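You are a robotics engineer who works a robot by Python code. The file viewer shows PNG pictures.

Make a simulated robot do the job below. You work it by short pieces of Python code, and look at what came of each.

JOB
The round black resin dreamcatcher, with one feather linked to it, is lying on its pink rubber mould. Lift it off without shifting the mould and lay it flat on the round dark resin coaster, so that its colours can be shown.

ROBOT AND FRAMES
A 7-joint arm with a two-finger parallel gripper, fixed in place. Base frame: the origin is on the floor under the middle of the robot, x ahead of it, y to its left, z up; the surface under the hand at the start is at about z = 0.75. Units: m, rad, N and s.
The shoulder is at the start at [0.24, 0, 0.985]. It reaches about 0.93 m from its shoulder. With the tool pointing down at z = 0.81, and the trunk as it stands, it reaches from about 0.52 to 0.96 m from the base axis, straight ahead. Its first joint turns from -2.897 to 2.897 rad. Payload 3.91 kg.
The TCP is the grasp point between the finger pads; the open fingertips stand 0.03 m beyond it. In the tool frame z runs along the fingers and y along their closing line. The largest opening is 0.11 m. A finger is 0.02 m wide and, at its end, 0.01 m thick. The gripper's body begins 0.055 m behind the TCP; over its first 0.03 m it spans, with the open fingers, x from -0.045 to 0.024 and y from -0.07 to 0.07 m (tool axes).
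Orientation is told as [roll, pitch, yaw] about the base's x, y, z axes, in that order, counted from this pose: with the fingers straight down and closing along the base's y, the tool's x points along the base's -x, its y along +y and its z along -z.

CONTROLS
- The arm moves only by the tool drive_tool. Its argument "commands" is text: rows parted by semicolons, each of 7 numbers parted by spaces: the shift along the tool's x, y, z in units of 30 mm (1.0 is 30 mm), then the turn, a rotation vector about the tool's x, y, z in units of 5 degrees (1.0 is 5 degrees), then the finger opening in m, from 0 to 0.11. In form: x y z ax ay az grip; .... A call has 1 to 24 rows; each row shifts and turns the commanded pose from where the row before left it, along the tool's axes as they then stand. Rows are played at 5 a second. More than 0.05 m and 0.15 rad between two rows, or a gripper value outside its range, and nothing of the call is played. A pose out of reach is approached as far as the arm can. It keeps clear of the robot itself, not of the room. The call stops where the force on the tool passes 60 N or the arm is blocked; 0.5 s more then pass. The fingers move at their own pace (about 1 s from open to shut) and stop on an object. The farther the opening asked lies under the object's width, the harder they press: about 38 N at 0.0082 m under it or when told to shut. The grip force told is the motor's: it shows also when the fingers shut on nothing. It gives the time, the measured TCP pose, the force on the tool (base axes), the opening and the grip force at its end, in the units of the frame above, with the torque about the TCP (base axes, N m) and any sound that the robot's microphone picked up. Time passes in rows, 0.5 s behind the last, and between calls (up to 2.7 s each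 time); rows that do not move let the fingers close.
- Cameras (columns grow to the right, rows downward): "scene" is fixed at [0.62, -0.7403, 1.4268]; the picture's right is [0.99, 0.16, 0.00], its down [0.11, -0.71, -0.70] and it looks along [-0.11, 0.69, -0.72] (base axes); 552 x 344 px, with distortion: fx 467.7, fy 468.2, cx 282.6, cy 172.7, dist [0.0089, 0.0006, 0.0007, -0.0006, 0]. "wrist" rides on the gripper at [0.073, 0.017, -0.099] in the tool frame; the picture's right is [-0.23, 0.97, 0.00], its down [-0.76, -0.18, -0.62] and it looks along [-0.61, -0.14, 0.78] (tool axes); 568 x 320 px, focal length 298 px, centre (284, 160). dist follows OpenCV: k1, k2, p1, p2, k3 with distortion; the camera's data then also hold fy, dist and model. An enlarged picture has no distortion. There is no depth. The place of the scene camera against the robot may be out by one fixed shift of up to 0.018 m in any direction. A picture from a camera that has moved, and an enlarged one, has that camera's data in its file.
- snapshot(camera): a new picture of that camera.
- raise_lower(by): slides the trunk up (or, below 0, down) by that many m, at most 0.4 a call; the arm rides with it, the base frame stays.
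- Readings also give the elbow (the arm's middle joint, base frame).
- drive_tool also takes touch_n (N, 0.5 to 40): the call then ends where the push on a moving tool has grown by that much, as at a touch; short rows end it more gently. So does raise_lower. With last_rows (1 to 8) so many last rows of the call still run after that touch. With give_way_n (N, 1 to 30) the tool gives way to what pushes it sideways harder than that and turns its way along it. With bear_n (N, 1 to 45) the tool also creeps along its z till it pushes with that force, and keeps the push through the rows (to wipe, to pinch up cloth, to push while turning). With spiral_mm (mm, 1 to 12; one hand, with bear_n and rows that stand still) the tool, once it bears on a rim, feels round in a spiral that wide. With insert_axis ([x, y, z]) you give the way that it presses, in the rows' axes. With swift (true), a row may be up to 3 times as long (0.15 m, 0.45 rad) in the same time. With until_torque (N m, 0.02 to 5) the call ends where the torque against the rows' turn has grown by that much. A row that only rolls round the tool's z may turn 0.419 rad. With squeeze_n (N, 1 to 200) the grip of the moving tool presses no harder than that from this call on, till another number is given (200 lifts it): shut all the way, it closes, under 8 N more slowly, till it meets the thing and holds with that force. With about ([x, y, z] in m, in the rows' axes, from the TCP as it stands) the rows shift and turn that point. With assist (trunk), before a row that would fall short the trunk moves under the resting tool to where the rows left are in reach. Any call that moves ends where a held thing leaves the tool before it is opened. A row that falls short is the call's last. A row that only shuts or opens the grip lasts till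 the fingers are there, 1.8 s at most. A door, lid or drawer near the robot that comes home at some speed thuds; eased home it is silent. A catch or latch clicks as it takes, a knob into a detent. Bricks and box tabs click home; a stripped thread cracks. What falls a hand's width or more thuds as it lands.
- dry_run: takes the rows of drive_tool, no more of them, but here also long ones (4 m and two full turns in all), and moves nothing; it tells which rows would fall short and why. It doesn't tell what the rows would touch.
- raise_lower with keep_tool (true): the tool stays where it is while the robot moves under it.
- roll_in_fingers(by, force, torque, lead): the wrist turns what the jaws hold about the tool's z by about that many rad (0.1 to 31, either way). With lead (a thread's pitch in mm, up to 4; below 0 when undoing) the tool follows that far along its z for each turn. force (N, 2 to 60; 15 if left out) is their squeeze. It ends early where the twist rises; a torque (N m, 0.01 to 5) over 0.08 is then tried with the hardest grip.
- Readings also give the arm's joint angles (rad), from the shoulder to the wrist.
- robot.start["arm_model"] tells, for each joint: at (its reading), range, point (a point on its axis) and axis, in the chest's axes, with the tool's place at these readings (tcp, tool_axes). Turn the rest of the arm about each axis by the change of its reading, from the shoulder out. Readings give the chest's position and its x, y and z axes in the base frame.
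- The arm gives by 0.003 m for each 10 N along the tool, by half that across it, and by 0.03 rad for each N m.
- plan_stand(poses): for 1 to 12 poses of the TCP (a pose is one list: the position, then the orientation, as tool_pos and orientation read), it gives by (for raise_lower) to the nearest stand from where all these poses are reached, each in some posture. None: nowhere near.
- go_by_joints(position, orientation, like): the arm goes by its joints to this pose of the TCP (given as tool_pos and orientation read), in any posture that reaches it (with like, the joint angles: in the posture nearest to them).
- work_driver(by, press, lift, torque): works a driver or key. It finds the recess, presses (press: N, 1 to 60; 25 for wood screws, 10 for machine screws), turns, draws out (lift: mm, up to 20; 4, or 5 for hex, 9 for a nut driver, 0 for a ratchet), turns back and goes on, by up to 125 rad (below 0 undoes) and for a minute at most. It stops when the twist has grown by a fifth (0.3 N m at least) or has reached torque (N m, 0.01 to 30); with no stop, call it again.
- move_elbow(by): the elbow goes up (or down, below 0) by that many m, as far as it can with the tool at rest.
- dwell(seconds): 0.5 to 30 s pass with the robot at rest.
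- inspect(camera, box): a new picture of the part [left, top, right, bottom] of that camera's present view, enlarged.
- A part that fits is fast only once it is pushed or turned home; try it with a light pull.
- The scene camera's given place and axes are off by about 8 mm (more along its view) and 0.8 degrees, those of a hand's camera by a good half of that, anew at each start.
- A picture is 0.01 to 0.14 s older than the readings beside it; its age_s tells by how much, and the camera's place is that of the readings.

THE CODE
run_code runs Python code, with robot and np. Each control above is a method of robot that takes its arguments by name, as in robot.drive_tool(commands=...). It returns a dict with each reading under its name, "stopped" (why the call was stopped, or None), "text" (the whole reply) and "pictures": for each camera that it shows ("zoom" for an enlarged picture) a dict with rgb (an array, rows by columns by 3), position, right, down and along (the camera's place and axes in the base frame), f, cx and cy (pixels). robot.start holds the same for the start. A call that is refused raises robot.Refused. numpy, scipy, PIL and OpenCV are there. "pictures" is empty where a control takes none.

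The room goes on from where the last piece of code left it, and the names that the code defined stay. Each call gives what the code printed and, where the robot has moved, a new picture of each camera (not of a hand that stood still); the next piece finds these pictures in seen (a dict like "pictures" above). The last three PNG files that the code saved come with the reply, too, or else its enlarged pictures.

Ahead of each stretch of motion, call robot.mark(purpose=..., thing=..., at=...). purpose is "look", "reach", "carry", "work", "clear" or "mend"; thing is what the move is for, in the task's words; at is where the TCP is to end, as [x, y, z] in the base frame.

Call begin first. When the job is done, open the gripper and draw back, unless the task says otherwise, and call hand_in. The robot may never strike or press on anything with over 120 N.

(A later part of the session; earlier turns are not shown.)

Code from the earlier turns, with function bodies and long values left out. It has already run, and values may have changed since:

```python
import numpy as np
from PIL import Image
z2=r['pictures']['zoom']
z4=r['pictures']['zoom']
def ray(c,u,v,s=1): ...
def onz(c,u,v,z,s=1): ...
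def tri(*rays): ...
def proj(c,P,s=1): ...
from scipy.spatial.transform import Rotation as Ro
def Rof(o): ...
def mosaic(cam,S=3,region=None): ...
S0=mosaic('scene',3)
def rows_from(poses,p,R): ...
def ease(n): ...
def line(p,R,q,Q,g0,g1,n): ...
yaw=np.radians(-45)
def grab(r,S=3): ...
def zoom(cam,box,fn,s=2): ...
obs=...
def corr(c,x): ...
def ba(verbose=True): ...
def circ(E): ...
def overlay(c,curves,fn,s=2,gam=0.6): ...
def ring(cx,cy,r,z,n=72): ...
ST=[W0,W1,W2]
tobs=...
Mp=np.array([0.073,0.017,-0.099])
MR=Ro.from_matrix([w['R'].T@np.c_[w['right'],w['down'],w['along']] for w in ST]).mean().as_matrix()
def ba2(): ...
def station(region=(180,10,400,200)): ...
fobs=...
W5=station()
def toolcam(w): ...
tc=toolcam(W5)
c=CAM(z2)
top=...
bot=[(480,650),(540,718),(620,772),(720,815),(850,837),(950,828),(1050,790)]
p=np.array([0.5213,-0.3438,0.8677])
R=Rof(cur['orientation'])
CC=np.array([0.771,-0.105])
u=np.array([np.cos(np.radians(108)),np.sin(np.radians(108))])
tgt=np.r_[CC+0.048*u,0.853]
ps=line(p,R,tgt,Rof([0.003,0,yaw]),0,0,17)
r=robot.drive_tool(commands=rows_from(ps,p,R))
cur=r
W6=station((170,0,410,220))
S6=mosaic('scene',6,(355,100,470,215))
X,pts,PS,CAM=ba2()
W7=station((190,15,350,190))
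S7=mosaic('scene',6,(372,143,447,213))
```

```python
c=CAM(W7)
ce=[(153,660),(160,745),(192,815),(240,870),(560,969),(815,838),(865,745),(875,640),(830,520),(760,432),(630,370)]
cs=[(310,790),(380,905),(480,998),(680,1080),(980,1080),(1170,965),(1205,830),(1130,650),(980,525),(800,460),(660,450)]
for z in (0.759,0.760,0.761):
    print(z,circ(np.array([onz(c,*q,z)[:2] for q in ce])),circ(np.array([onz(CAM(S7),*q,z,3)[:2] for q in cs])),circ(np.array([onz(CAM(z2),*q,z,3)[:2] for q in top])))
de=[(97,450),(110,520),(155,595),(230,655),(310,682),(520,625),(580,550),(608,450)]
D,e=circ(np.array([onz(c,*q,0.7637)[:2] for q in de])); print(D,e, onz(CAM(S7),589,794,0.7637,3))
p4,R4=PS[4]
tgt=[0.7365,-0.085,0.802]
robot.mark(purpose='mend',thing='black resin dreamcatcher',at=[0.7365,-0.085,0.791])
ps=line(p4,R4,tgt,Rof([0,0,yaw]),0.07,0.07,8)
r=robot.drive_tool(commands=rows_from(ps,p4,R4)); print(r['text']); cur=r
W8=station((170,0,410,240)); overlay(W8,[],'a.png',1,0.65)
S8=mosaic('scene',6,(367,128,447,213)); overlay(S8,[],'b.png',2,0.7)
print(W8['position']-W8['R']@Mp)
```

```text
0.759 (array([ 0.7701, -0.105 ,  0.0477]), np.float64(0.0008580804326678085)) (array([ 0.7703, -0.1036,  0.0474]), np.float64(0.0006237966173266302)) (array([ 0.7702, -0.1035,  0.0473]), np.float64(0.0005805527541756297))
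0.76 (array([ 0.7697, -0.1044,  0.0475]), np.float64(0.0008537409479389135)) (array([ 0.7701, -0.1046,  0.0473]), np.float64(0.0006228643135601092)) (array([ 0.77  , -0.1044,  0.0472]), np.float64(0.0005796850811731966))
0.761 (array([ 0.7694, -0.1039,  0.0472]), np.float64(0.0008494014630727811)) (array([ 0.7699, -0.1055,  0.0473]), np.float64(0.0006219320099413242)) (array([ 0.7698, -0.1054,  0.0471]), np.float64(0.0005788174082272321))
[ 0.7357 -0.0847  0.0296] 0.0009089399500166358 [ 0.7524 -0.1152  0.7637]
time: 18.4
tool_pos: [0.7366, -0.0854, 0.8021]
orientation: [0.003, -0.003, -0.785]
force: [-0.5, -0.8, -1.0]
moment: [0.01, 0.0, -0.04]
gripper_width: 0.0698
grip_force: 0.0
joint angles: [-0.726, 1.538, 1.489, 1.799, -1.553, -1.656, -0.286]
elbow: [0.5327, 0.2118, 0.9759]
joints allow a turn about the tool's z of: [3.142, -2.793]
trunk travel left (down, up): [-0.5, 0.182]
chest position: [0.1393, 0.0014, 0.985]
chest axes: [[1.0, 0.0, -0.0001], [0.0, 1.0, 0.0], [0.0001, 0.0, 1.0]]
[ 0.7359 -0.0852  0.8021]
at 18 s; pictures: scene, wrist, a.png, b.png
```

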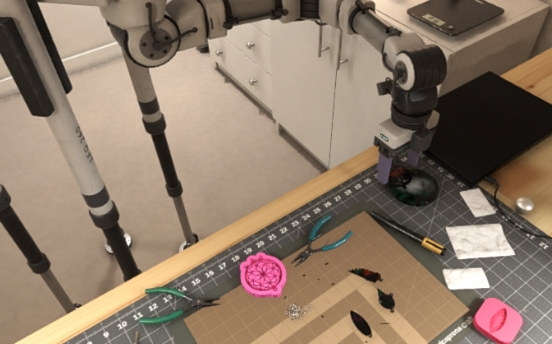

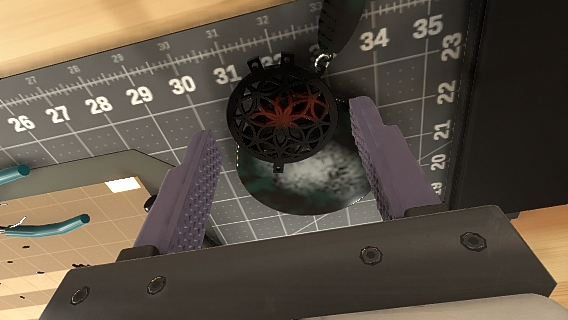

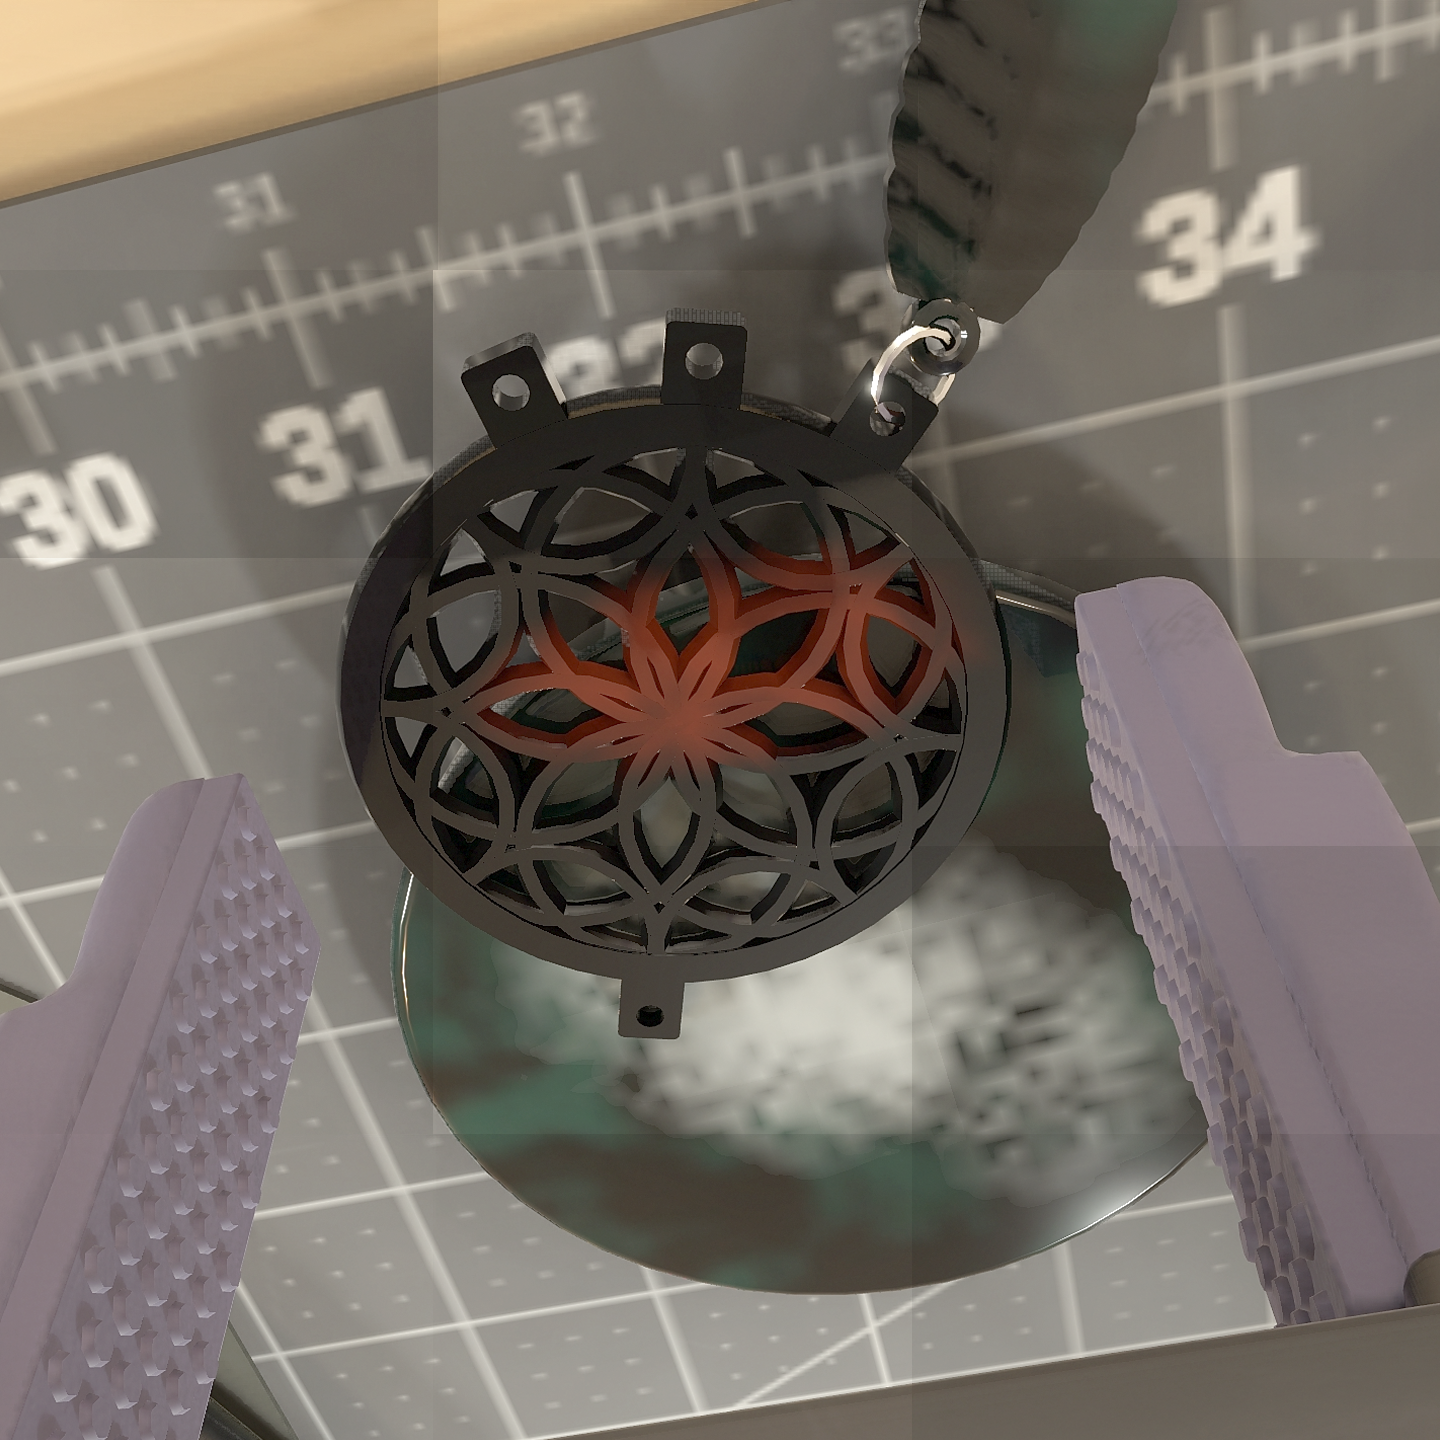

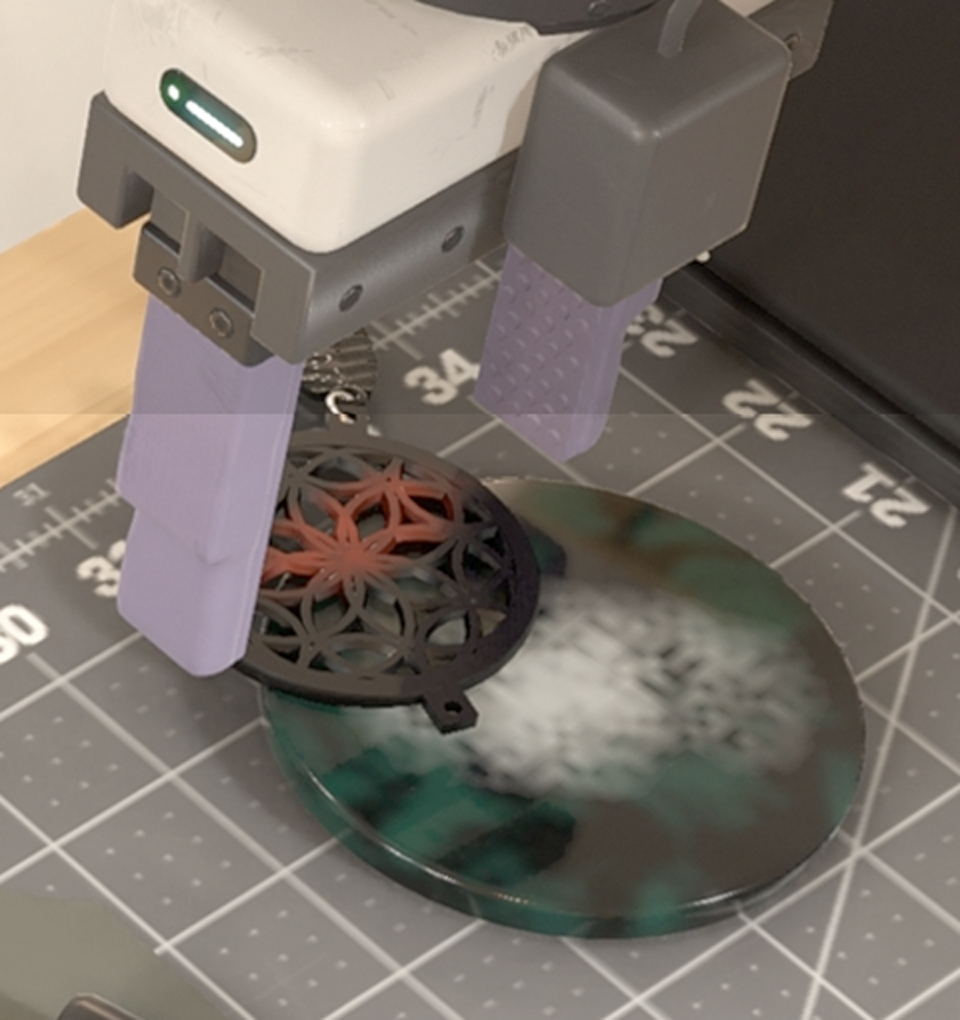

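```python
W8['st']=5; ST.append(W8)
for n,uv in {'left2':(511,392),'mid2':(704,361),'cen2':(675,724),'g34':(1237,391),'g30':(134,638)}.items(): obs[n].append((W8,*uv,1))
obs['top2']=[(W8,650,1016,1),(S6,596,1047,2),(S7,589,794,3)]
fobs+=[(S8,474,397,2,W8,1,1),(S8,564,462,2,W8,-1,1),(W8,242,773,1,W8,1,-1),(W8,321,944,1,W8,-1,-1),(W8,1076,597,1,W8,1,1)]
tobs['s1']+=[(S6,661,270,2,4),(S8,350,296,2,5)]; tobs['s2']+=[(S6,764,213,2,4),(S8,452,239,2,5)]
X,pts,PS,CAM=ba2()
p5,R5=PS[5]
for n in ('top2','left2','mid2','cen2','g34','g30'): print(n,pts[n],R5.T@(pts[n]-p5))
cen=(pts['top2']+pts['mid2'])/2;print(cen,R5.T@(cen-p5),np.linalg.norm(pts['top2']-pts['mid2']),np.linalg.norm(pts['top']-pts['mid']))
```

```text
cal [ 0.0093  0.0027 -0.0028 -0.0065  0.0024  0.0014  0.0083 -0.0046  0.0006
 -0.0044  0.0122  0.0044 -0.0004  0.0012  0.0001] rms 0.5565003933705173 max 2.321962484945534
st 0 [ 0.3528 -0.4282  0.9479] [ 0.0006 -0.0002  0.0015] read [ 0.353  -0.428   0.9482] cam [ 0.3516 -0.4285  0.9476]
st 1 [ 0.5241 -0.3464  0.8486] [-0.0019 -0.0012 -0.7852] read [ 0.525  -0.3462  0.8482] cam [ 0.5236 -0.3456  0.849 ]
st 2 [ 0.5221 -0.344   0.8036] [-0.0023 -0.     -0.7858] read [ 0.5227 -0.3452  0.8048] cam [ 0.5226 -0.3427  0.8027]
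st 3 [ 0.5212 -0.3449  0.793 ] [ 0.0048  0.0013 -0.7849] read [ 0.5212 -0.3456  0.792 ] cam [ 0.5214 -0.345   0.7931]
st 4 [ 0.7511 -0.0649  0.8551] [ 0.0023 -0.0044 -0.7856] read [ 0.7506 -0.0646  0.8558] cam [ 0.7508 -0.0646  0.8549]
st 5 [ 0.7364 -0.085   0.8021] [ 0.0037 -0.004  -0.7831] read [ 0.7366 -0.0854  0.8021] cam [ 0.7362 -0.0852  0.8021]
top2 [ 0.7525 -0.1154  0.7632] [-0.0327 -0.0104  0.039 ]
left2 [ 0.709  -0.065   0.7634] [ 0.0336 -0.0053  0.0386]
mid2 [ 0.7209 -0.0548  0.7632] [0.0324 0.0103 0.0389]
cen2 [ 0.7363 -0.0845  0.7635] [0.0006 0.0002 0.0387]
g34 [ 0.7639 -0.036   0.7526] [0.0153 0.0539 0.0497]
g30 [ 0.6917 -0.1084  0.7524] [ 0.0154 -0.0483  0.0495]
[ 0.7367 -0.0851  0.7632] [-0.0001 -0.      0.0389] 0.06832682090484064 0.0681148138851307
at 18 s; pictures: none, as the robot has not moved
```

```python
tgt=p5+[0.0002,0,-0.012]
robot.mark(purpose='mend',thing='black resin dreamcatcher',at=list(map(float,tgt)))
ps=line(p5,R5,tgt,R5,0.067,0.067,4)
r=robot.drive_tool(commands=rows_from(ps,p5,R5),touch_n=2.5); print(r['text']); cur=r
W9=station((170,0,410,240)); overlay(W9,[],'a.png',1,0.65)
S9=mosaic('scene',6,(367,128,447,213)); overlay(S9,[],'b.png',2,0.7)
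print(W9['position']-W9['R']@Mp)
```

```text
time: 19.5
tool_pos: [0.7363, -0.0845, 0.7902]
orientation: [0.003, -0.003, -0.785]
force: [-0.2, -0.8, 0.7]
moment: [-0.01, -0.02, 0.0]
gripper_width: 0.0674
grip_force: 0.0
joint angles: [-0.726, 1.52, 1.504, 1.799, -1.532, -1.644, -0.283]
elbow: [0.5306, 0.214, 0.9694]
joints allow a turn about the tool's z of: [3.142, -2.793]
trunk travel left (down, up): [-0.5, 0.182]
chest position: [0.1392, 0.0014, 0.985]
chest axes: [[1.0, 0.0, 0.0], [0.0, 1.0, 0.0], [0.0, 0.0, 1.0]]
[ 0.737  -0.0854  0.7903]
at 20 s; pictures: scene, wrist, a.png, b.png
```

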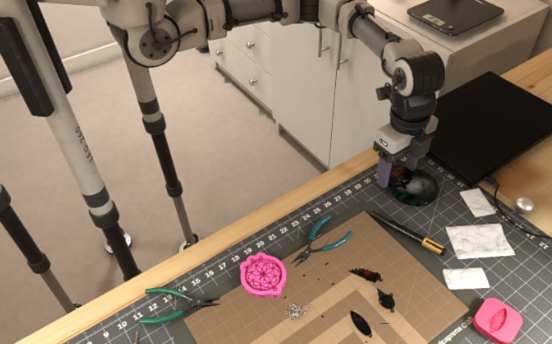

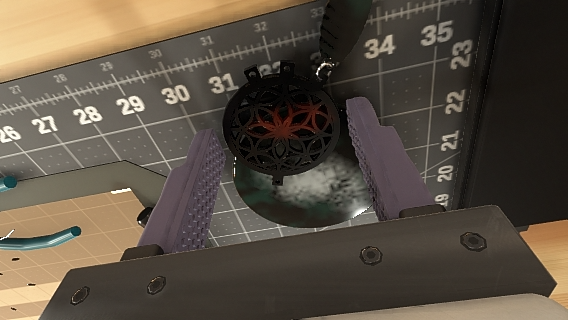

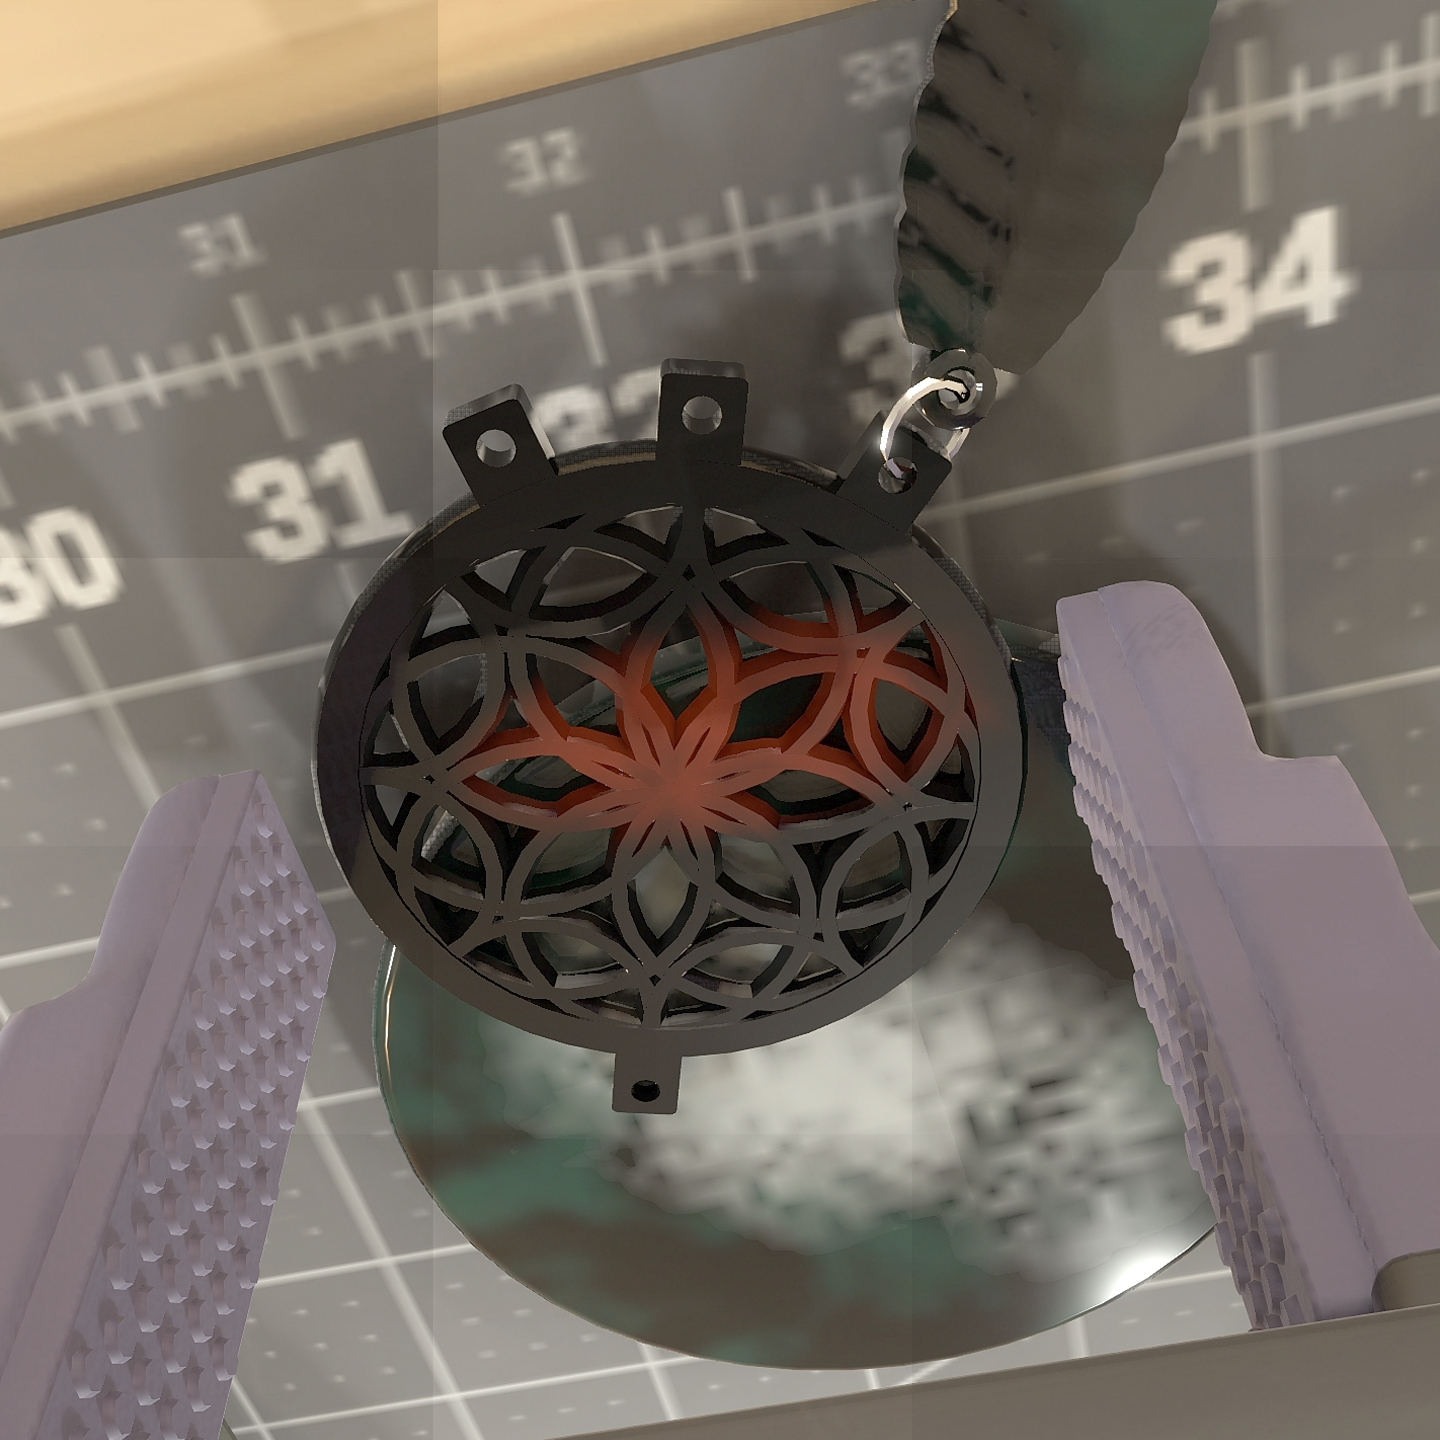

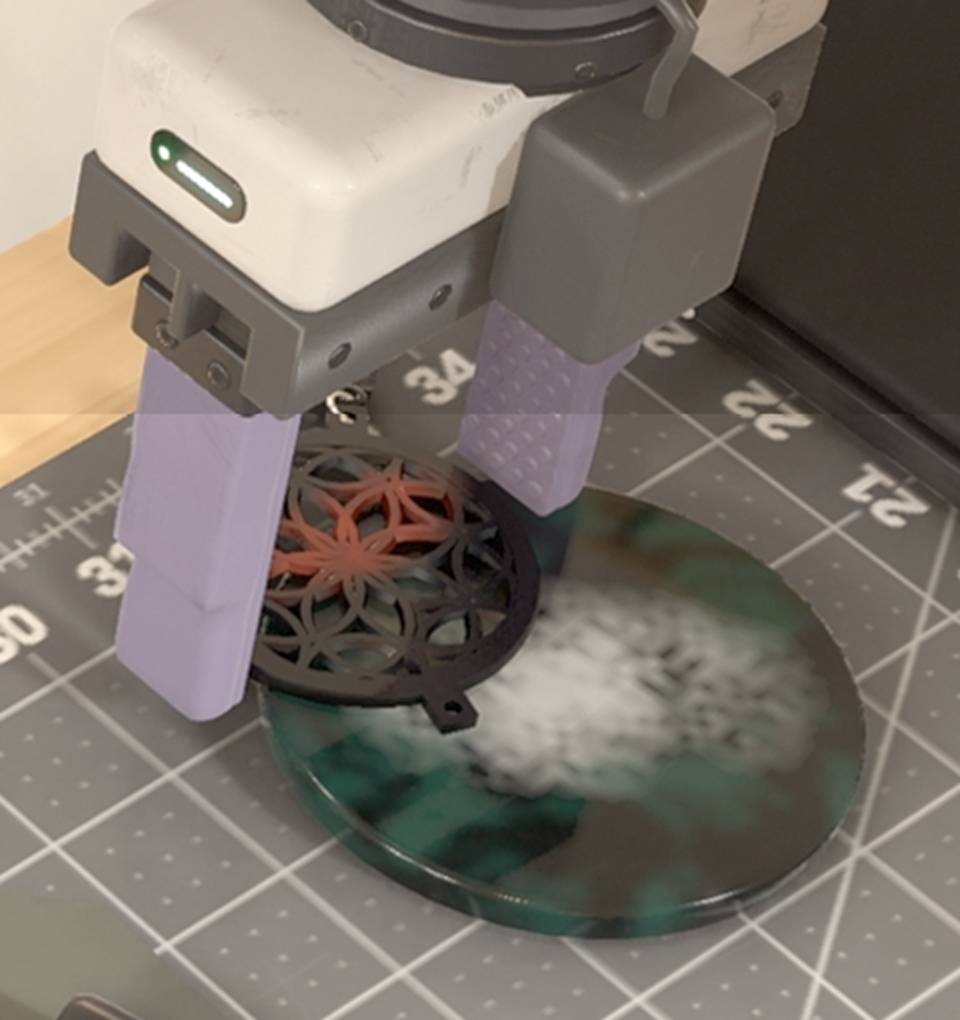

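```python
robot.mark(purpose='mend',thing='black resin dreamcatcher',at=[0.7366,-0.085,0.7902])
r=robot.drive_tool(commands='0 0 0 0 0 0 0; 0 0 0 0 0 0 0; 0 0 0 0 0 0 0',squeeze_n=10); print(r['text']); cur=r
W10=station((170,0,410,240)); overlay(W10,[],'a.png',1,0.65)
```

```text
time: 21.2
tool_pos: [0.7363, -0.0844, 0.7905]
orientation: [-0.001, -0.002, -0.787]
force: [-0.4, -0.3, -0.2]
mean force: [0.03, -0.09, 0.55]
moment: [-0.01, -0.02, 0.01]
gripper_width: 0.0602
grip_force: 6.9
joint angles: [-0.724, 1.52, 1.503, 1.796, -1.536, -1.648, -0.281]
elbow: [0.5322, 0.2122, 0.9671]
joints allow a turn about the tool's z of: [3.142, -2.793]
trunk travel left (down, up): [-0.5, 0.182]
chest position: [0.1392, 0.0014, 0.985]
chest axes: [[1.0, 0.0, 0.0001], [0.0, 1.0, 0.0], [-0.0001, 0.0, 1.0]]
at 21 s; pictures: scene, wrist, a.png
```

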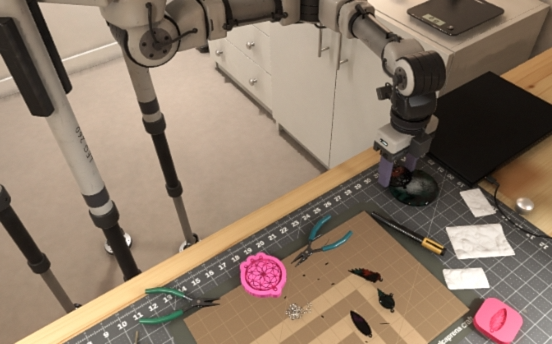

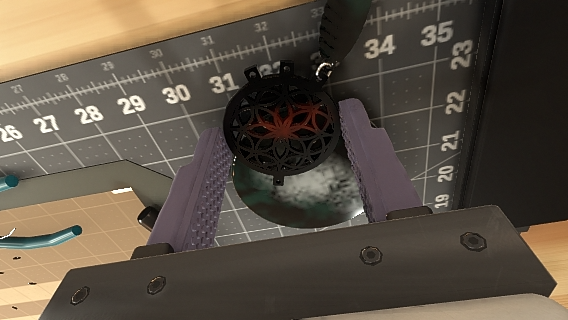

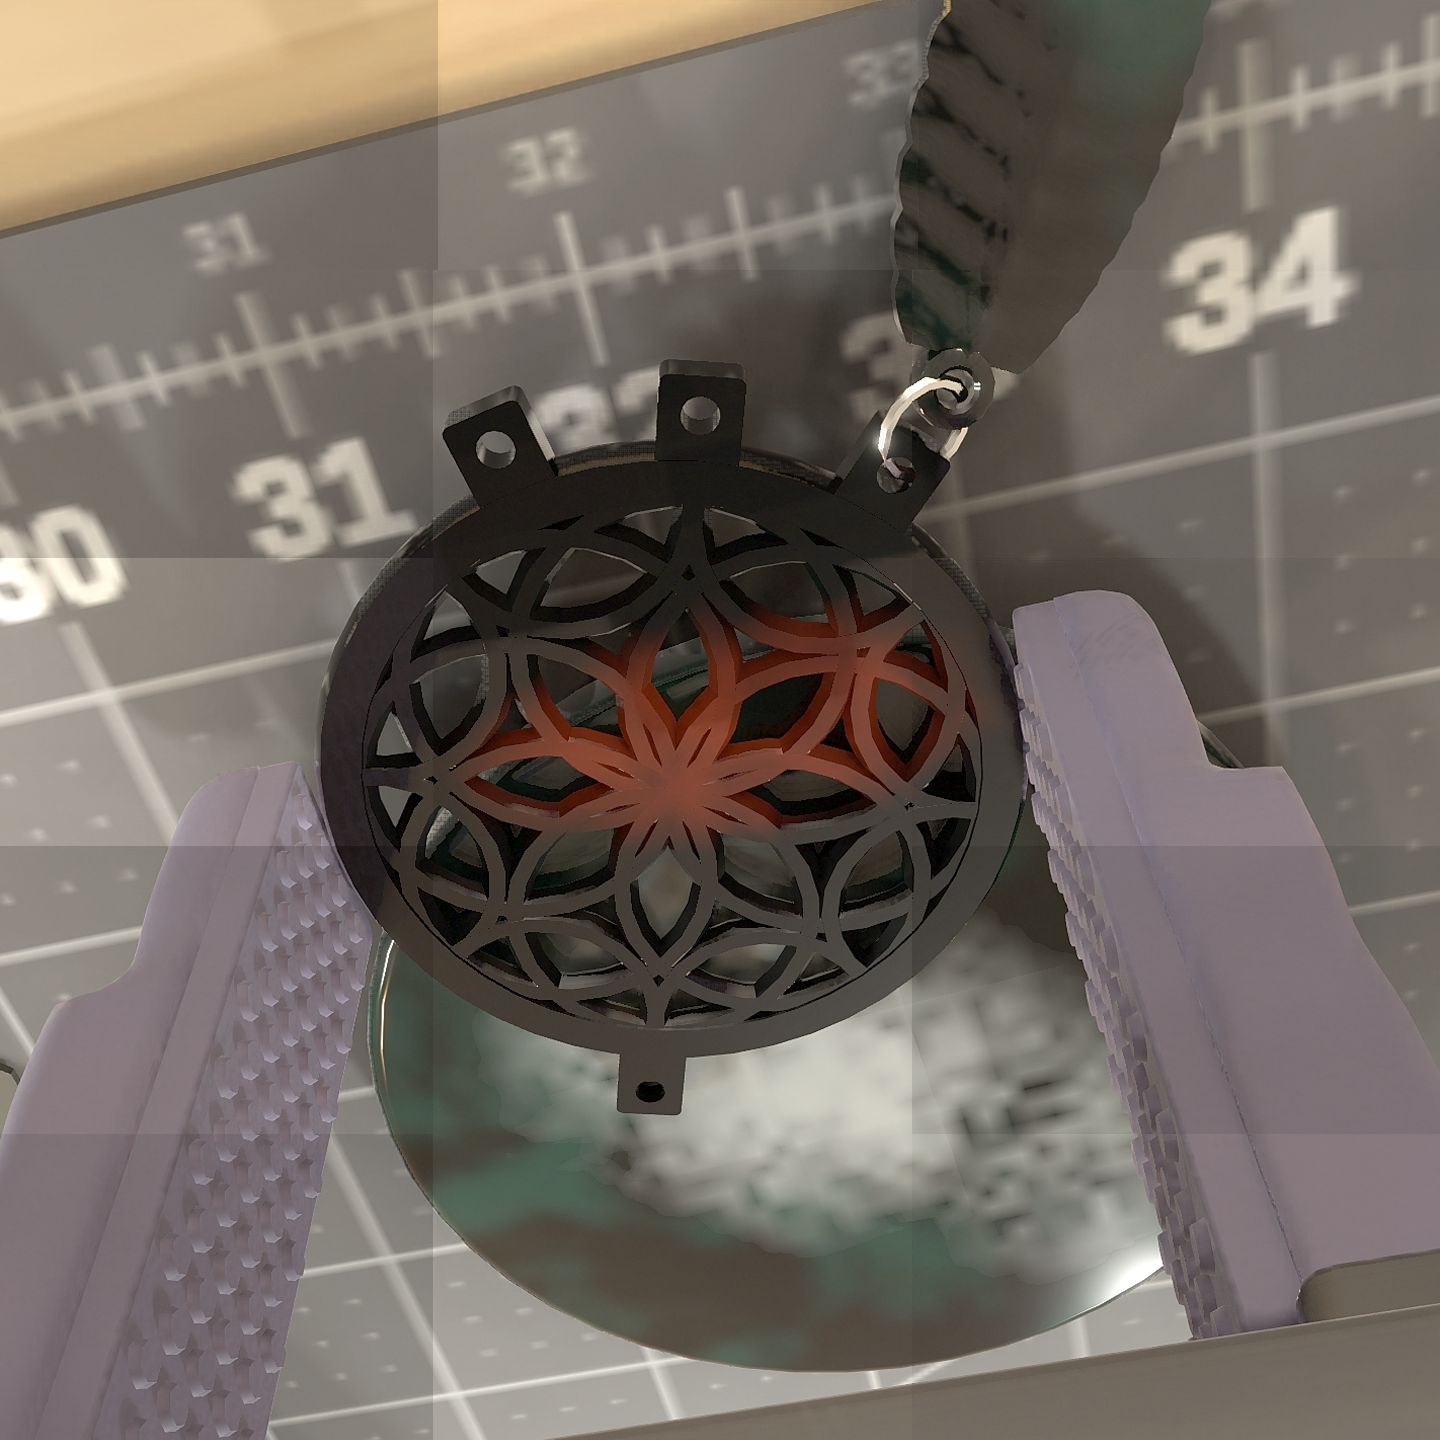

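```python
p=np.array([0.7366,-0.085,0.7902]);R=Rof([0.002,-0.003,-0.785])
tgt=np.array([0.7697,-0.1052,0.7902])
robot.mark(purpose='carry',thing='black resin dreamcatcher',at=list(map(float,tgt)))
sx=[0,0.02,0.09,0.2,0.32,0.44,0.56,0.68,0.8,0.91,0.98,1,1,1]
dz=[0.002,0.0055,0.008,0.009,0.0095,0.0095,0.0095,0.0095,0.009,0.0075,0.005,0.0025,0.001,0]
ps=[(p+(tgt-p)*s+[0,0,z],R,0) for s,z in zip(sx,dz)]
r=robot.drive_tool(commands=rows_from(ps,p,R),touch_n=3); print(r['text']); cur=r
W11=station((170,0,410,240)); overlay(W11,[],'a.png',1,0.65)
S11=mosaic('scene',6,(372,135,452,215)); overlay(S11,[],'b.png',2,0.7)
print(W11['position']-W11['R']@Mp)
```

```text
time: 24.4
tool_pos: [0.7692, -0.1051, 0.7911]
orientation: [-0.001, -0.002, -0.787]
force: [1.6, 0.0, 2.2]
moment: [-0.06, 0.0, 0.05]
gripper_width: 0.0602
grip_force: 6.8
joint angles: [-0.627, 1.529, 1.504, 1.653, -1.534, -1.639, -0.236]
elbow: [0.5535, 0.1817, 0.9745]
joints allow a turn about the tool's z of: [3.142, -2.793]
trunk travel left (down, up): [-0.5, 0.182]
chest position: [0.1391, 0.0014, 0.985]
chest axes: [[1.0, 0.0, 0.0002], [0.0, 1.0, -0.0001], [-0.0002, 0.0001, 1.0]]
[ 0.7685 -0.1055  0.7909]
at 24 s; pictures: scene, wrist, a.png, b.png
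```

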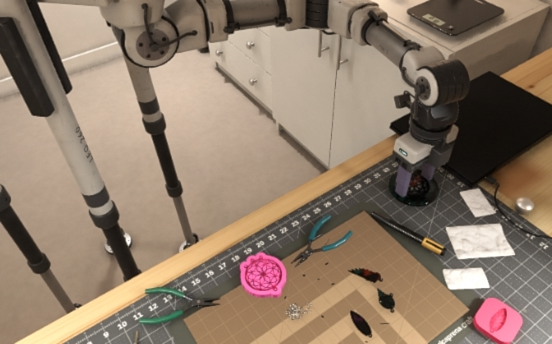

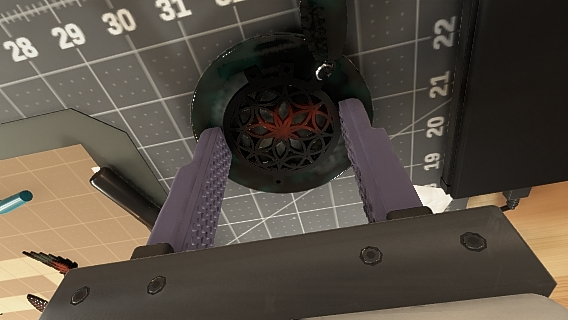

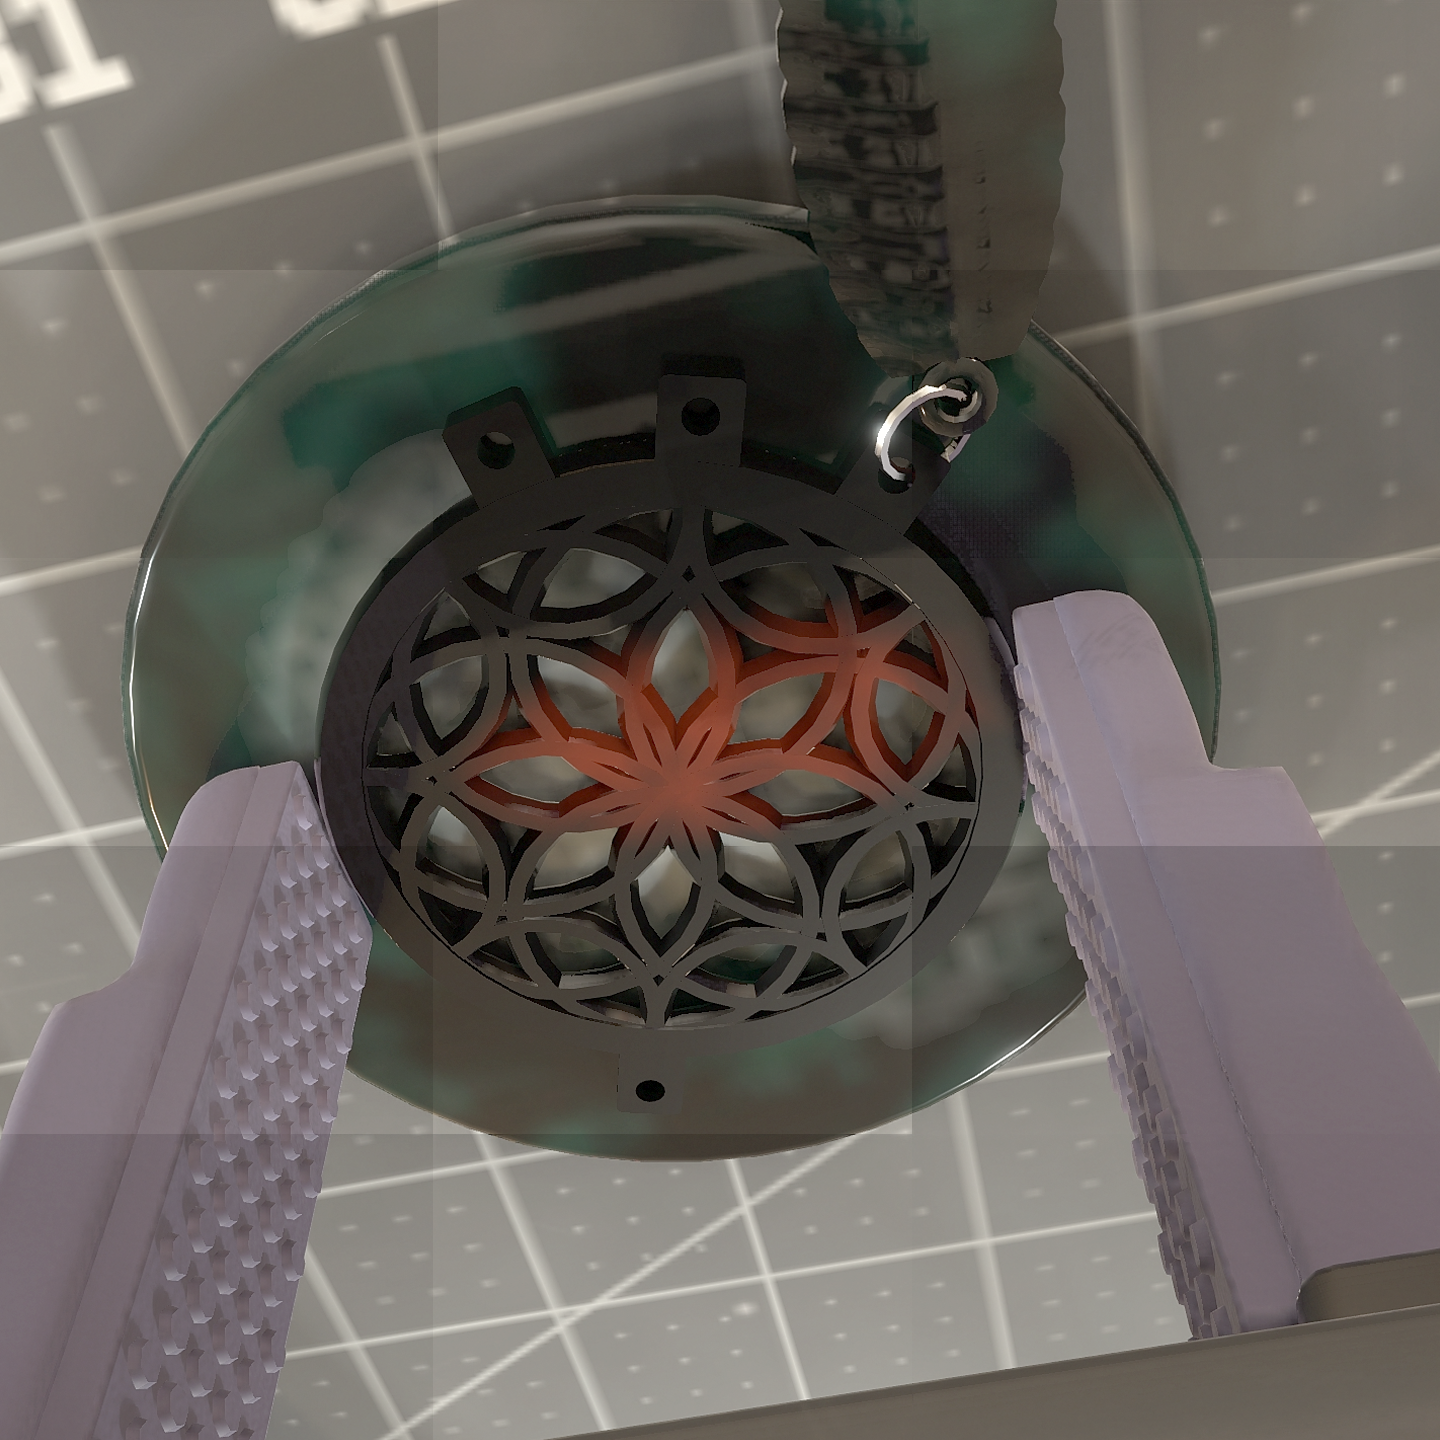

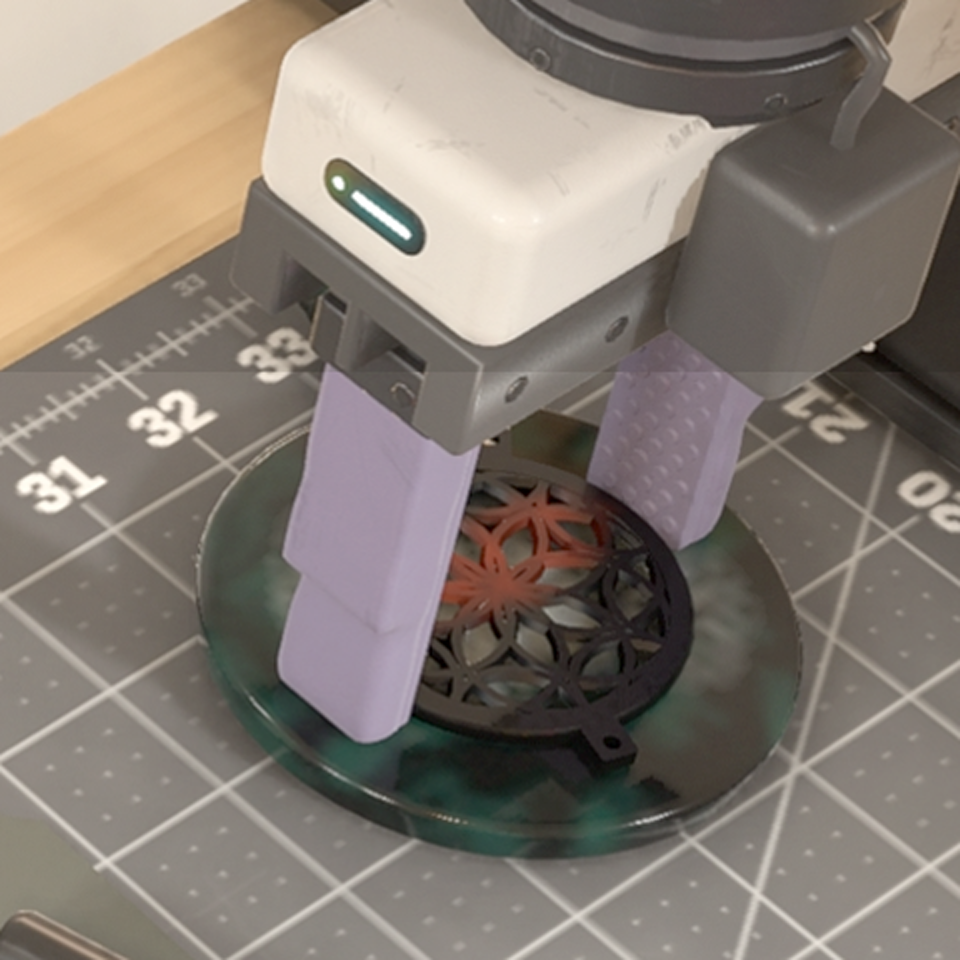

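```python
p=np.array([0.769,-0.1053,0.791])
robot.mark(purpose='clear',thing='black resin dreamcatcher',at=[0.769,-0.1053,0.901])
dz=[0.0008,0.0008,0.0008,0.0008,0.004,0.013,0.03,0.053,0.077,0.096,0.107,0.11]
gs=[0.074]*6+[0.08,0.09,0.1,0.11,0.11,0.11]
r=robot.drive_tool(commands=rows_from([(p+[0,0,z],R,g) for z,g in zip(dz,gs)],p,R)); print(r['text']); cur=r
W12=station((200,0,370,130)); overlay(W12,[],'a.png',1,0.65)
S12=mosaic('scene',6,(372,140,452,215)); overlay(S12,[],'b.png',3,0.7)
zz=robot.inspect(camera='scene',box=[235,243,290,302])['pictures']['zoom']
Image.fromarray(np.hstack([z4['rgb'],zz['rgb']])).save('c.png')
```

```text
time: 27.7
tool_pos: [0.7697, -0.1062, 0.9005]
orientation: [-0.001, -0.004, -0.787]
force: [-0.6, 0.3, -0.5]
moment: [0.0, -0.01, 0.02]
gripper_width: 0.1101
grip_force: 0.1
joint angles: [-0.613, 1.695, 1.384, 1.602, -1.702, -1.747, -0.227]
elbow: [0.549, 0.1744, 1.035]
joints allow a turn about the tool's z of: [3.142, -2.793]
trunk travel left (down, up): [-0.5, 0.182]
chest position: [0.1397, -0.0006, 0.9868]
chest axes: [[1.0, 0.0, 0.0001], [0.0, 1.0, 0.0], [-0.0001, 0.0, 1.0]]
at 28 s; pictures: scene, wrist, a.png, b.png, c.png
```

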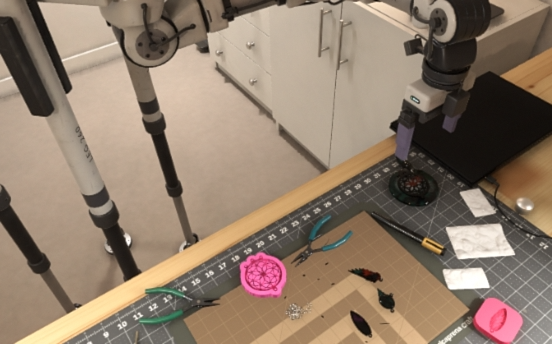

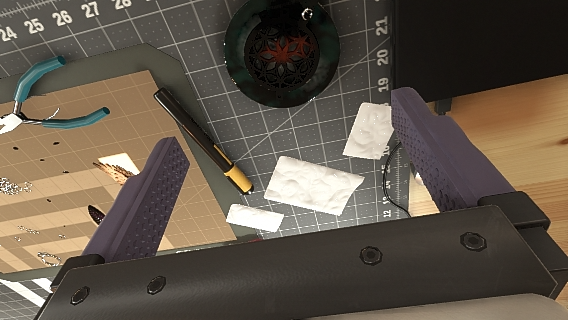

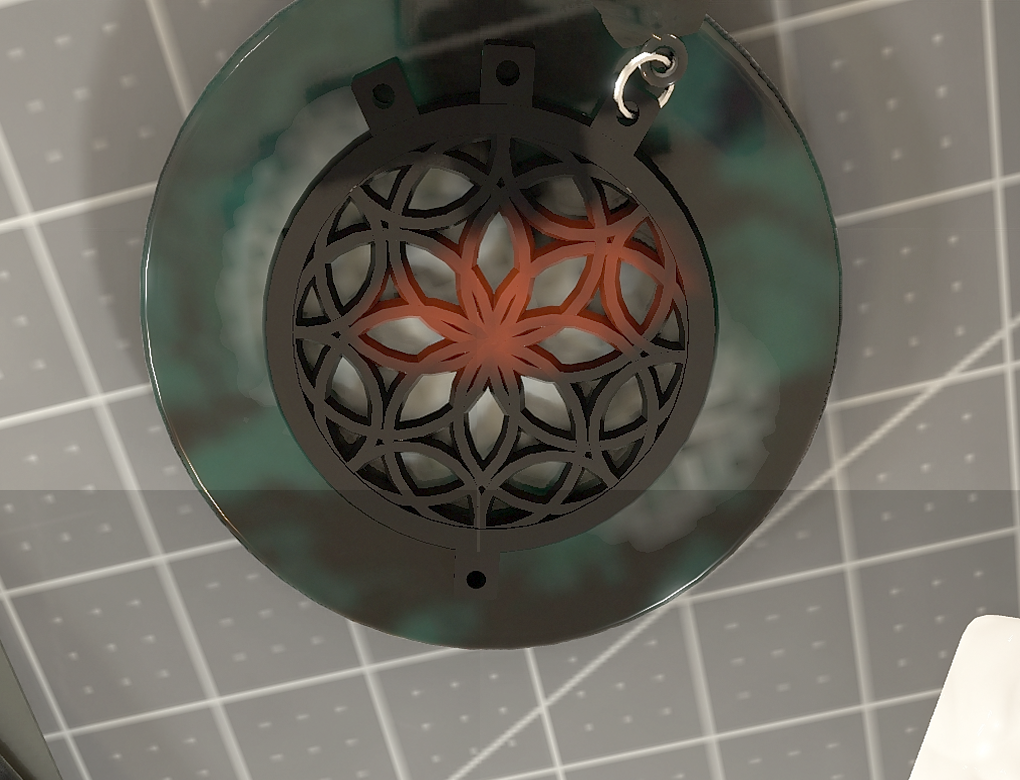

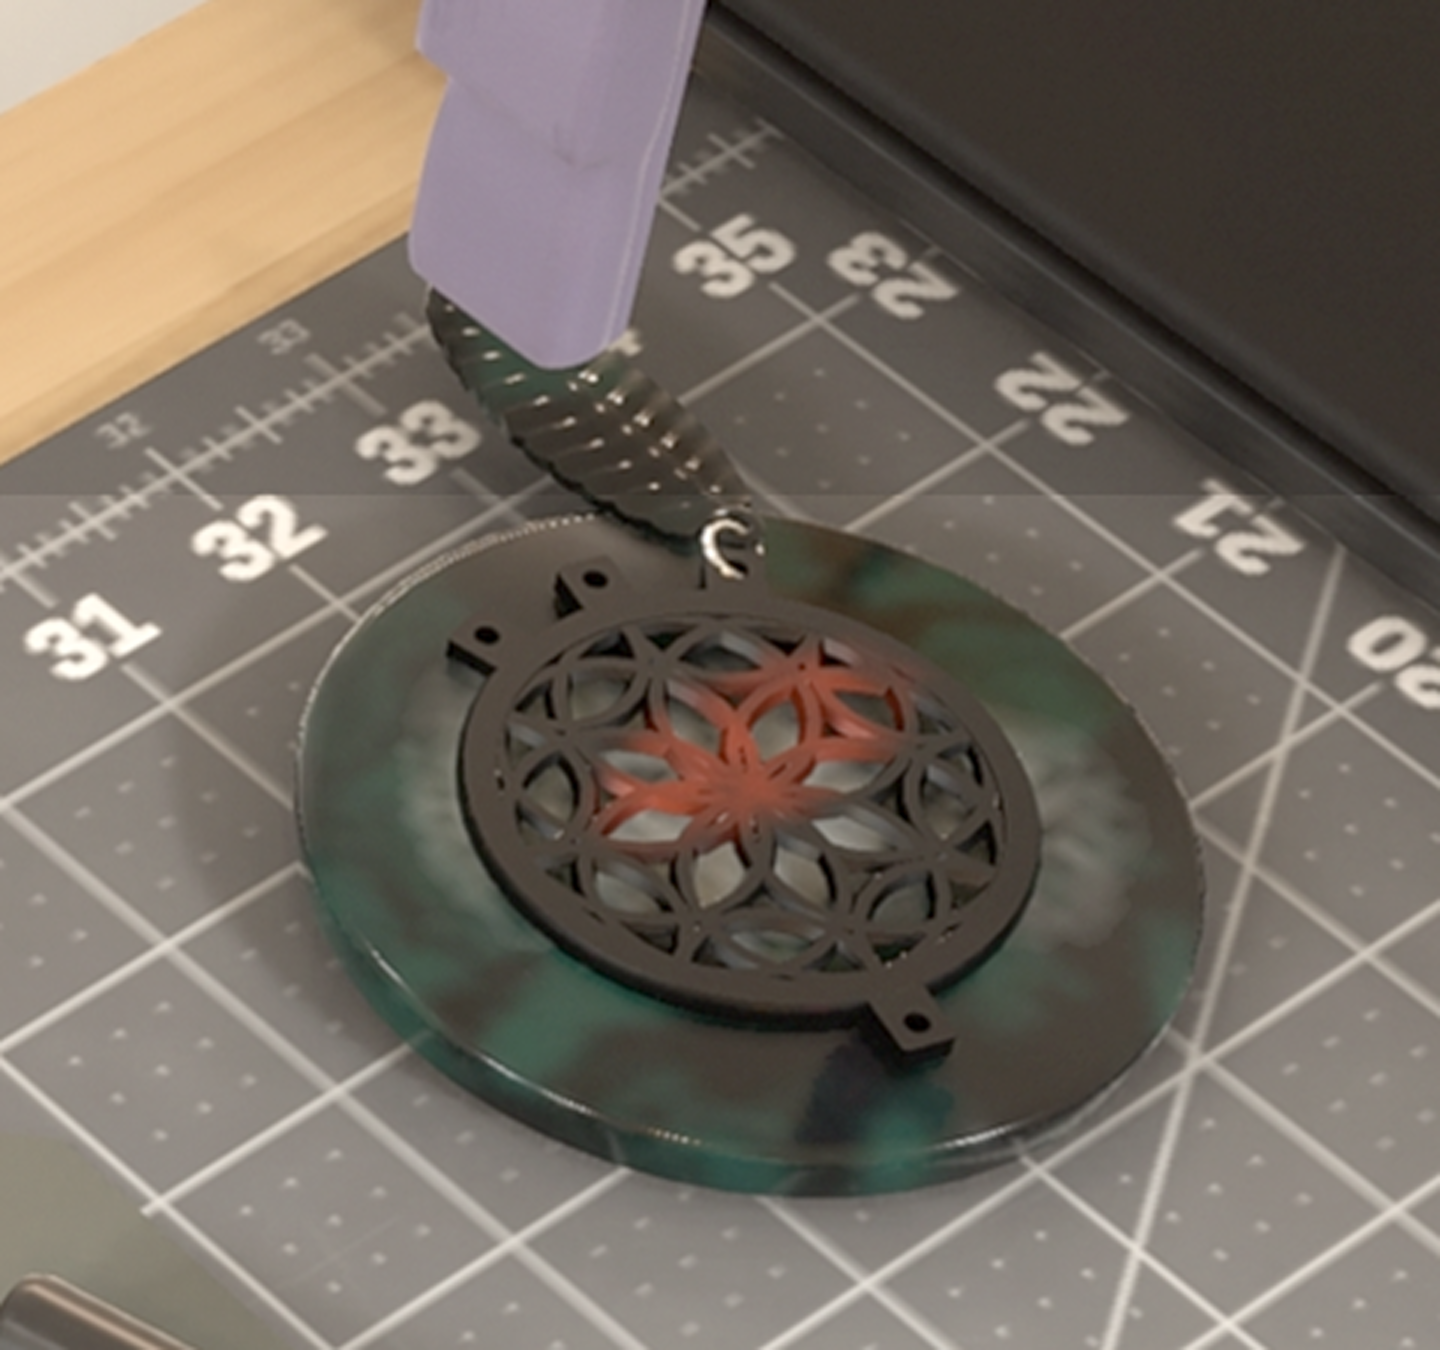

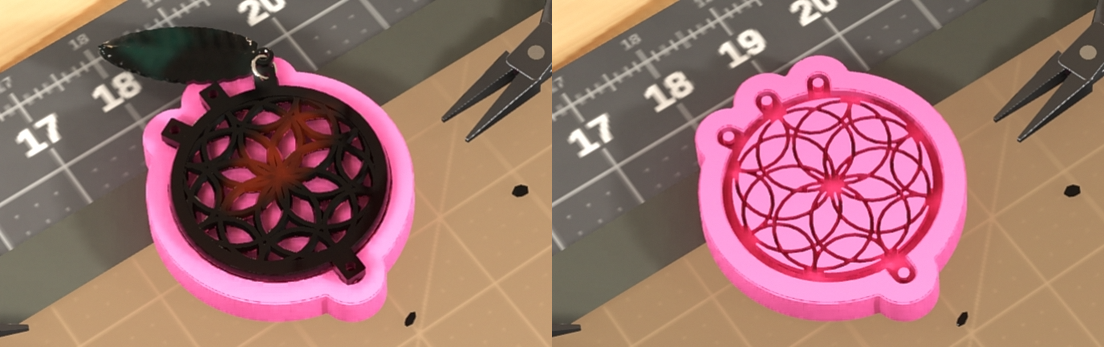

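Request:
hand_in()

```text
Handed in.
```

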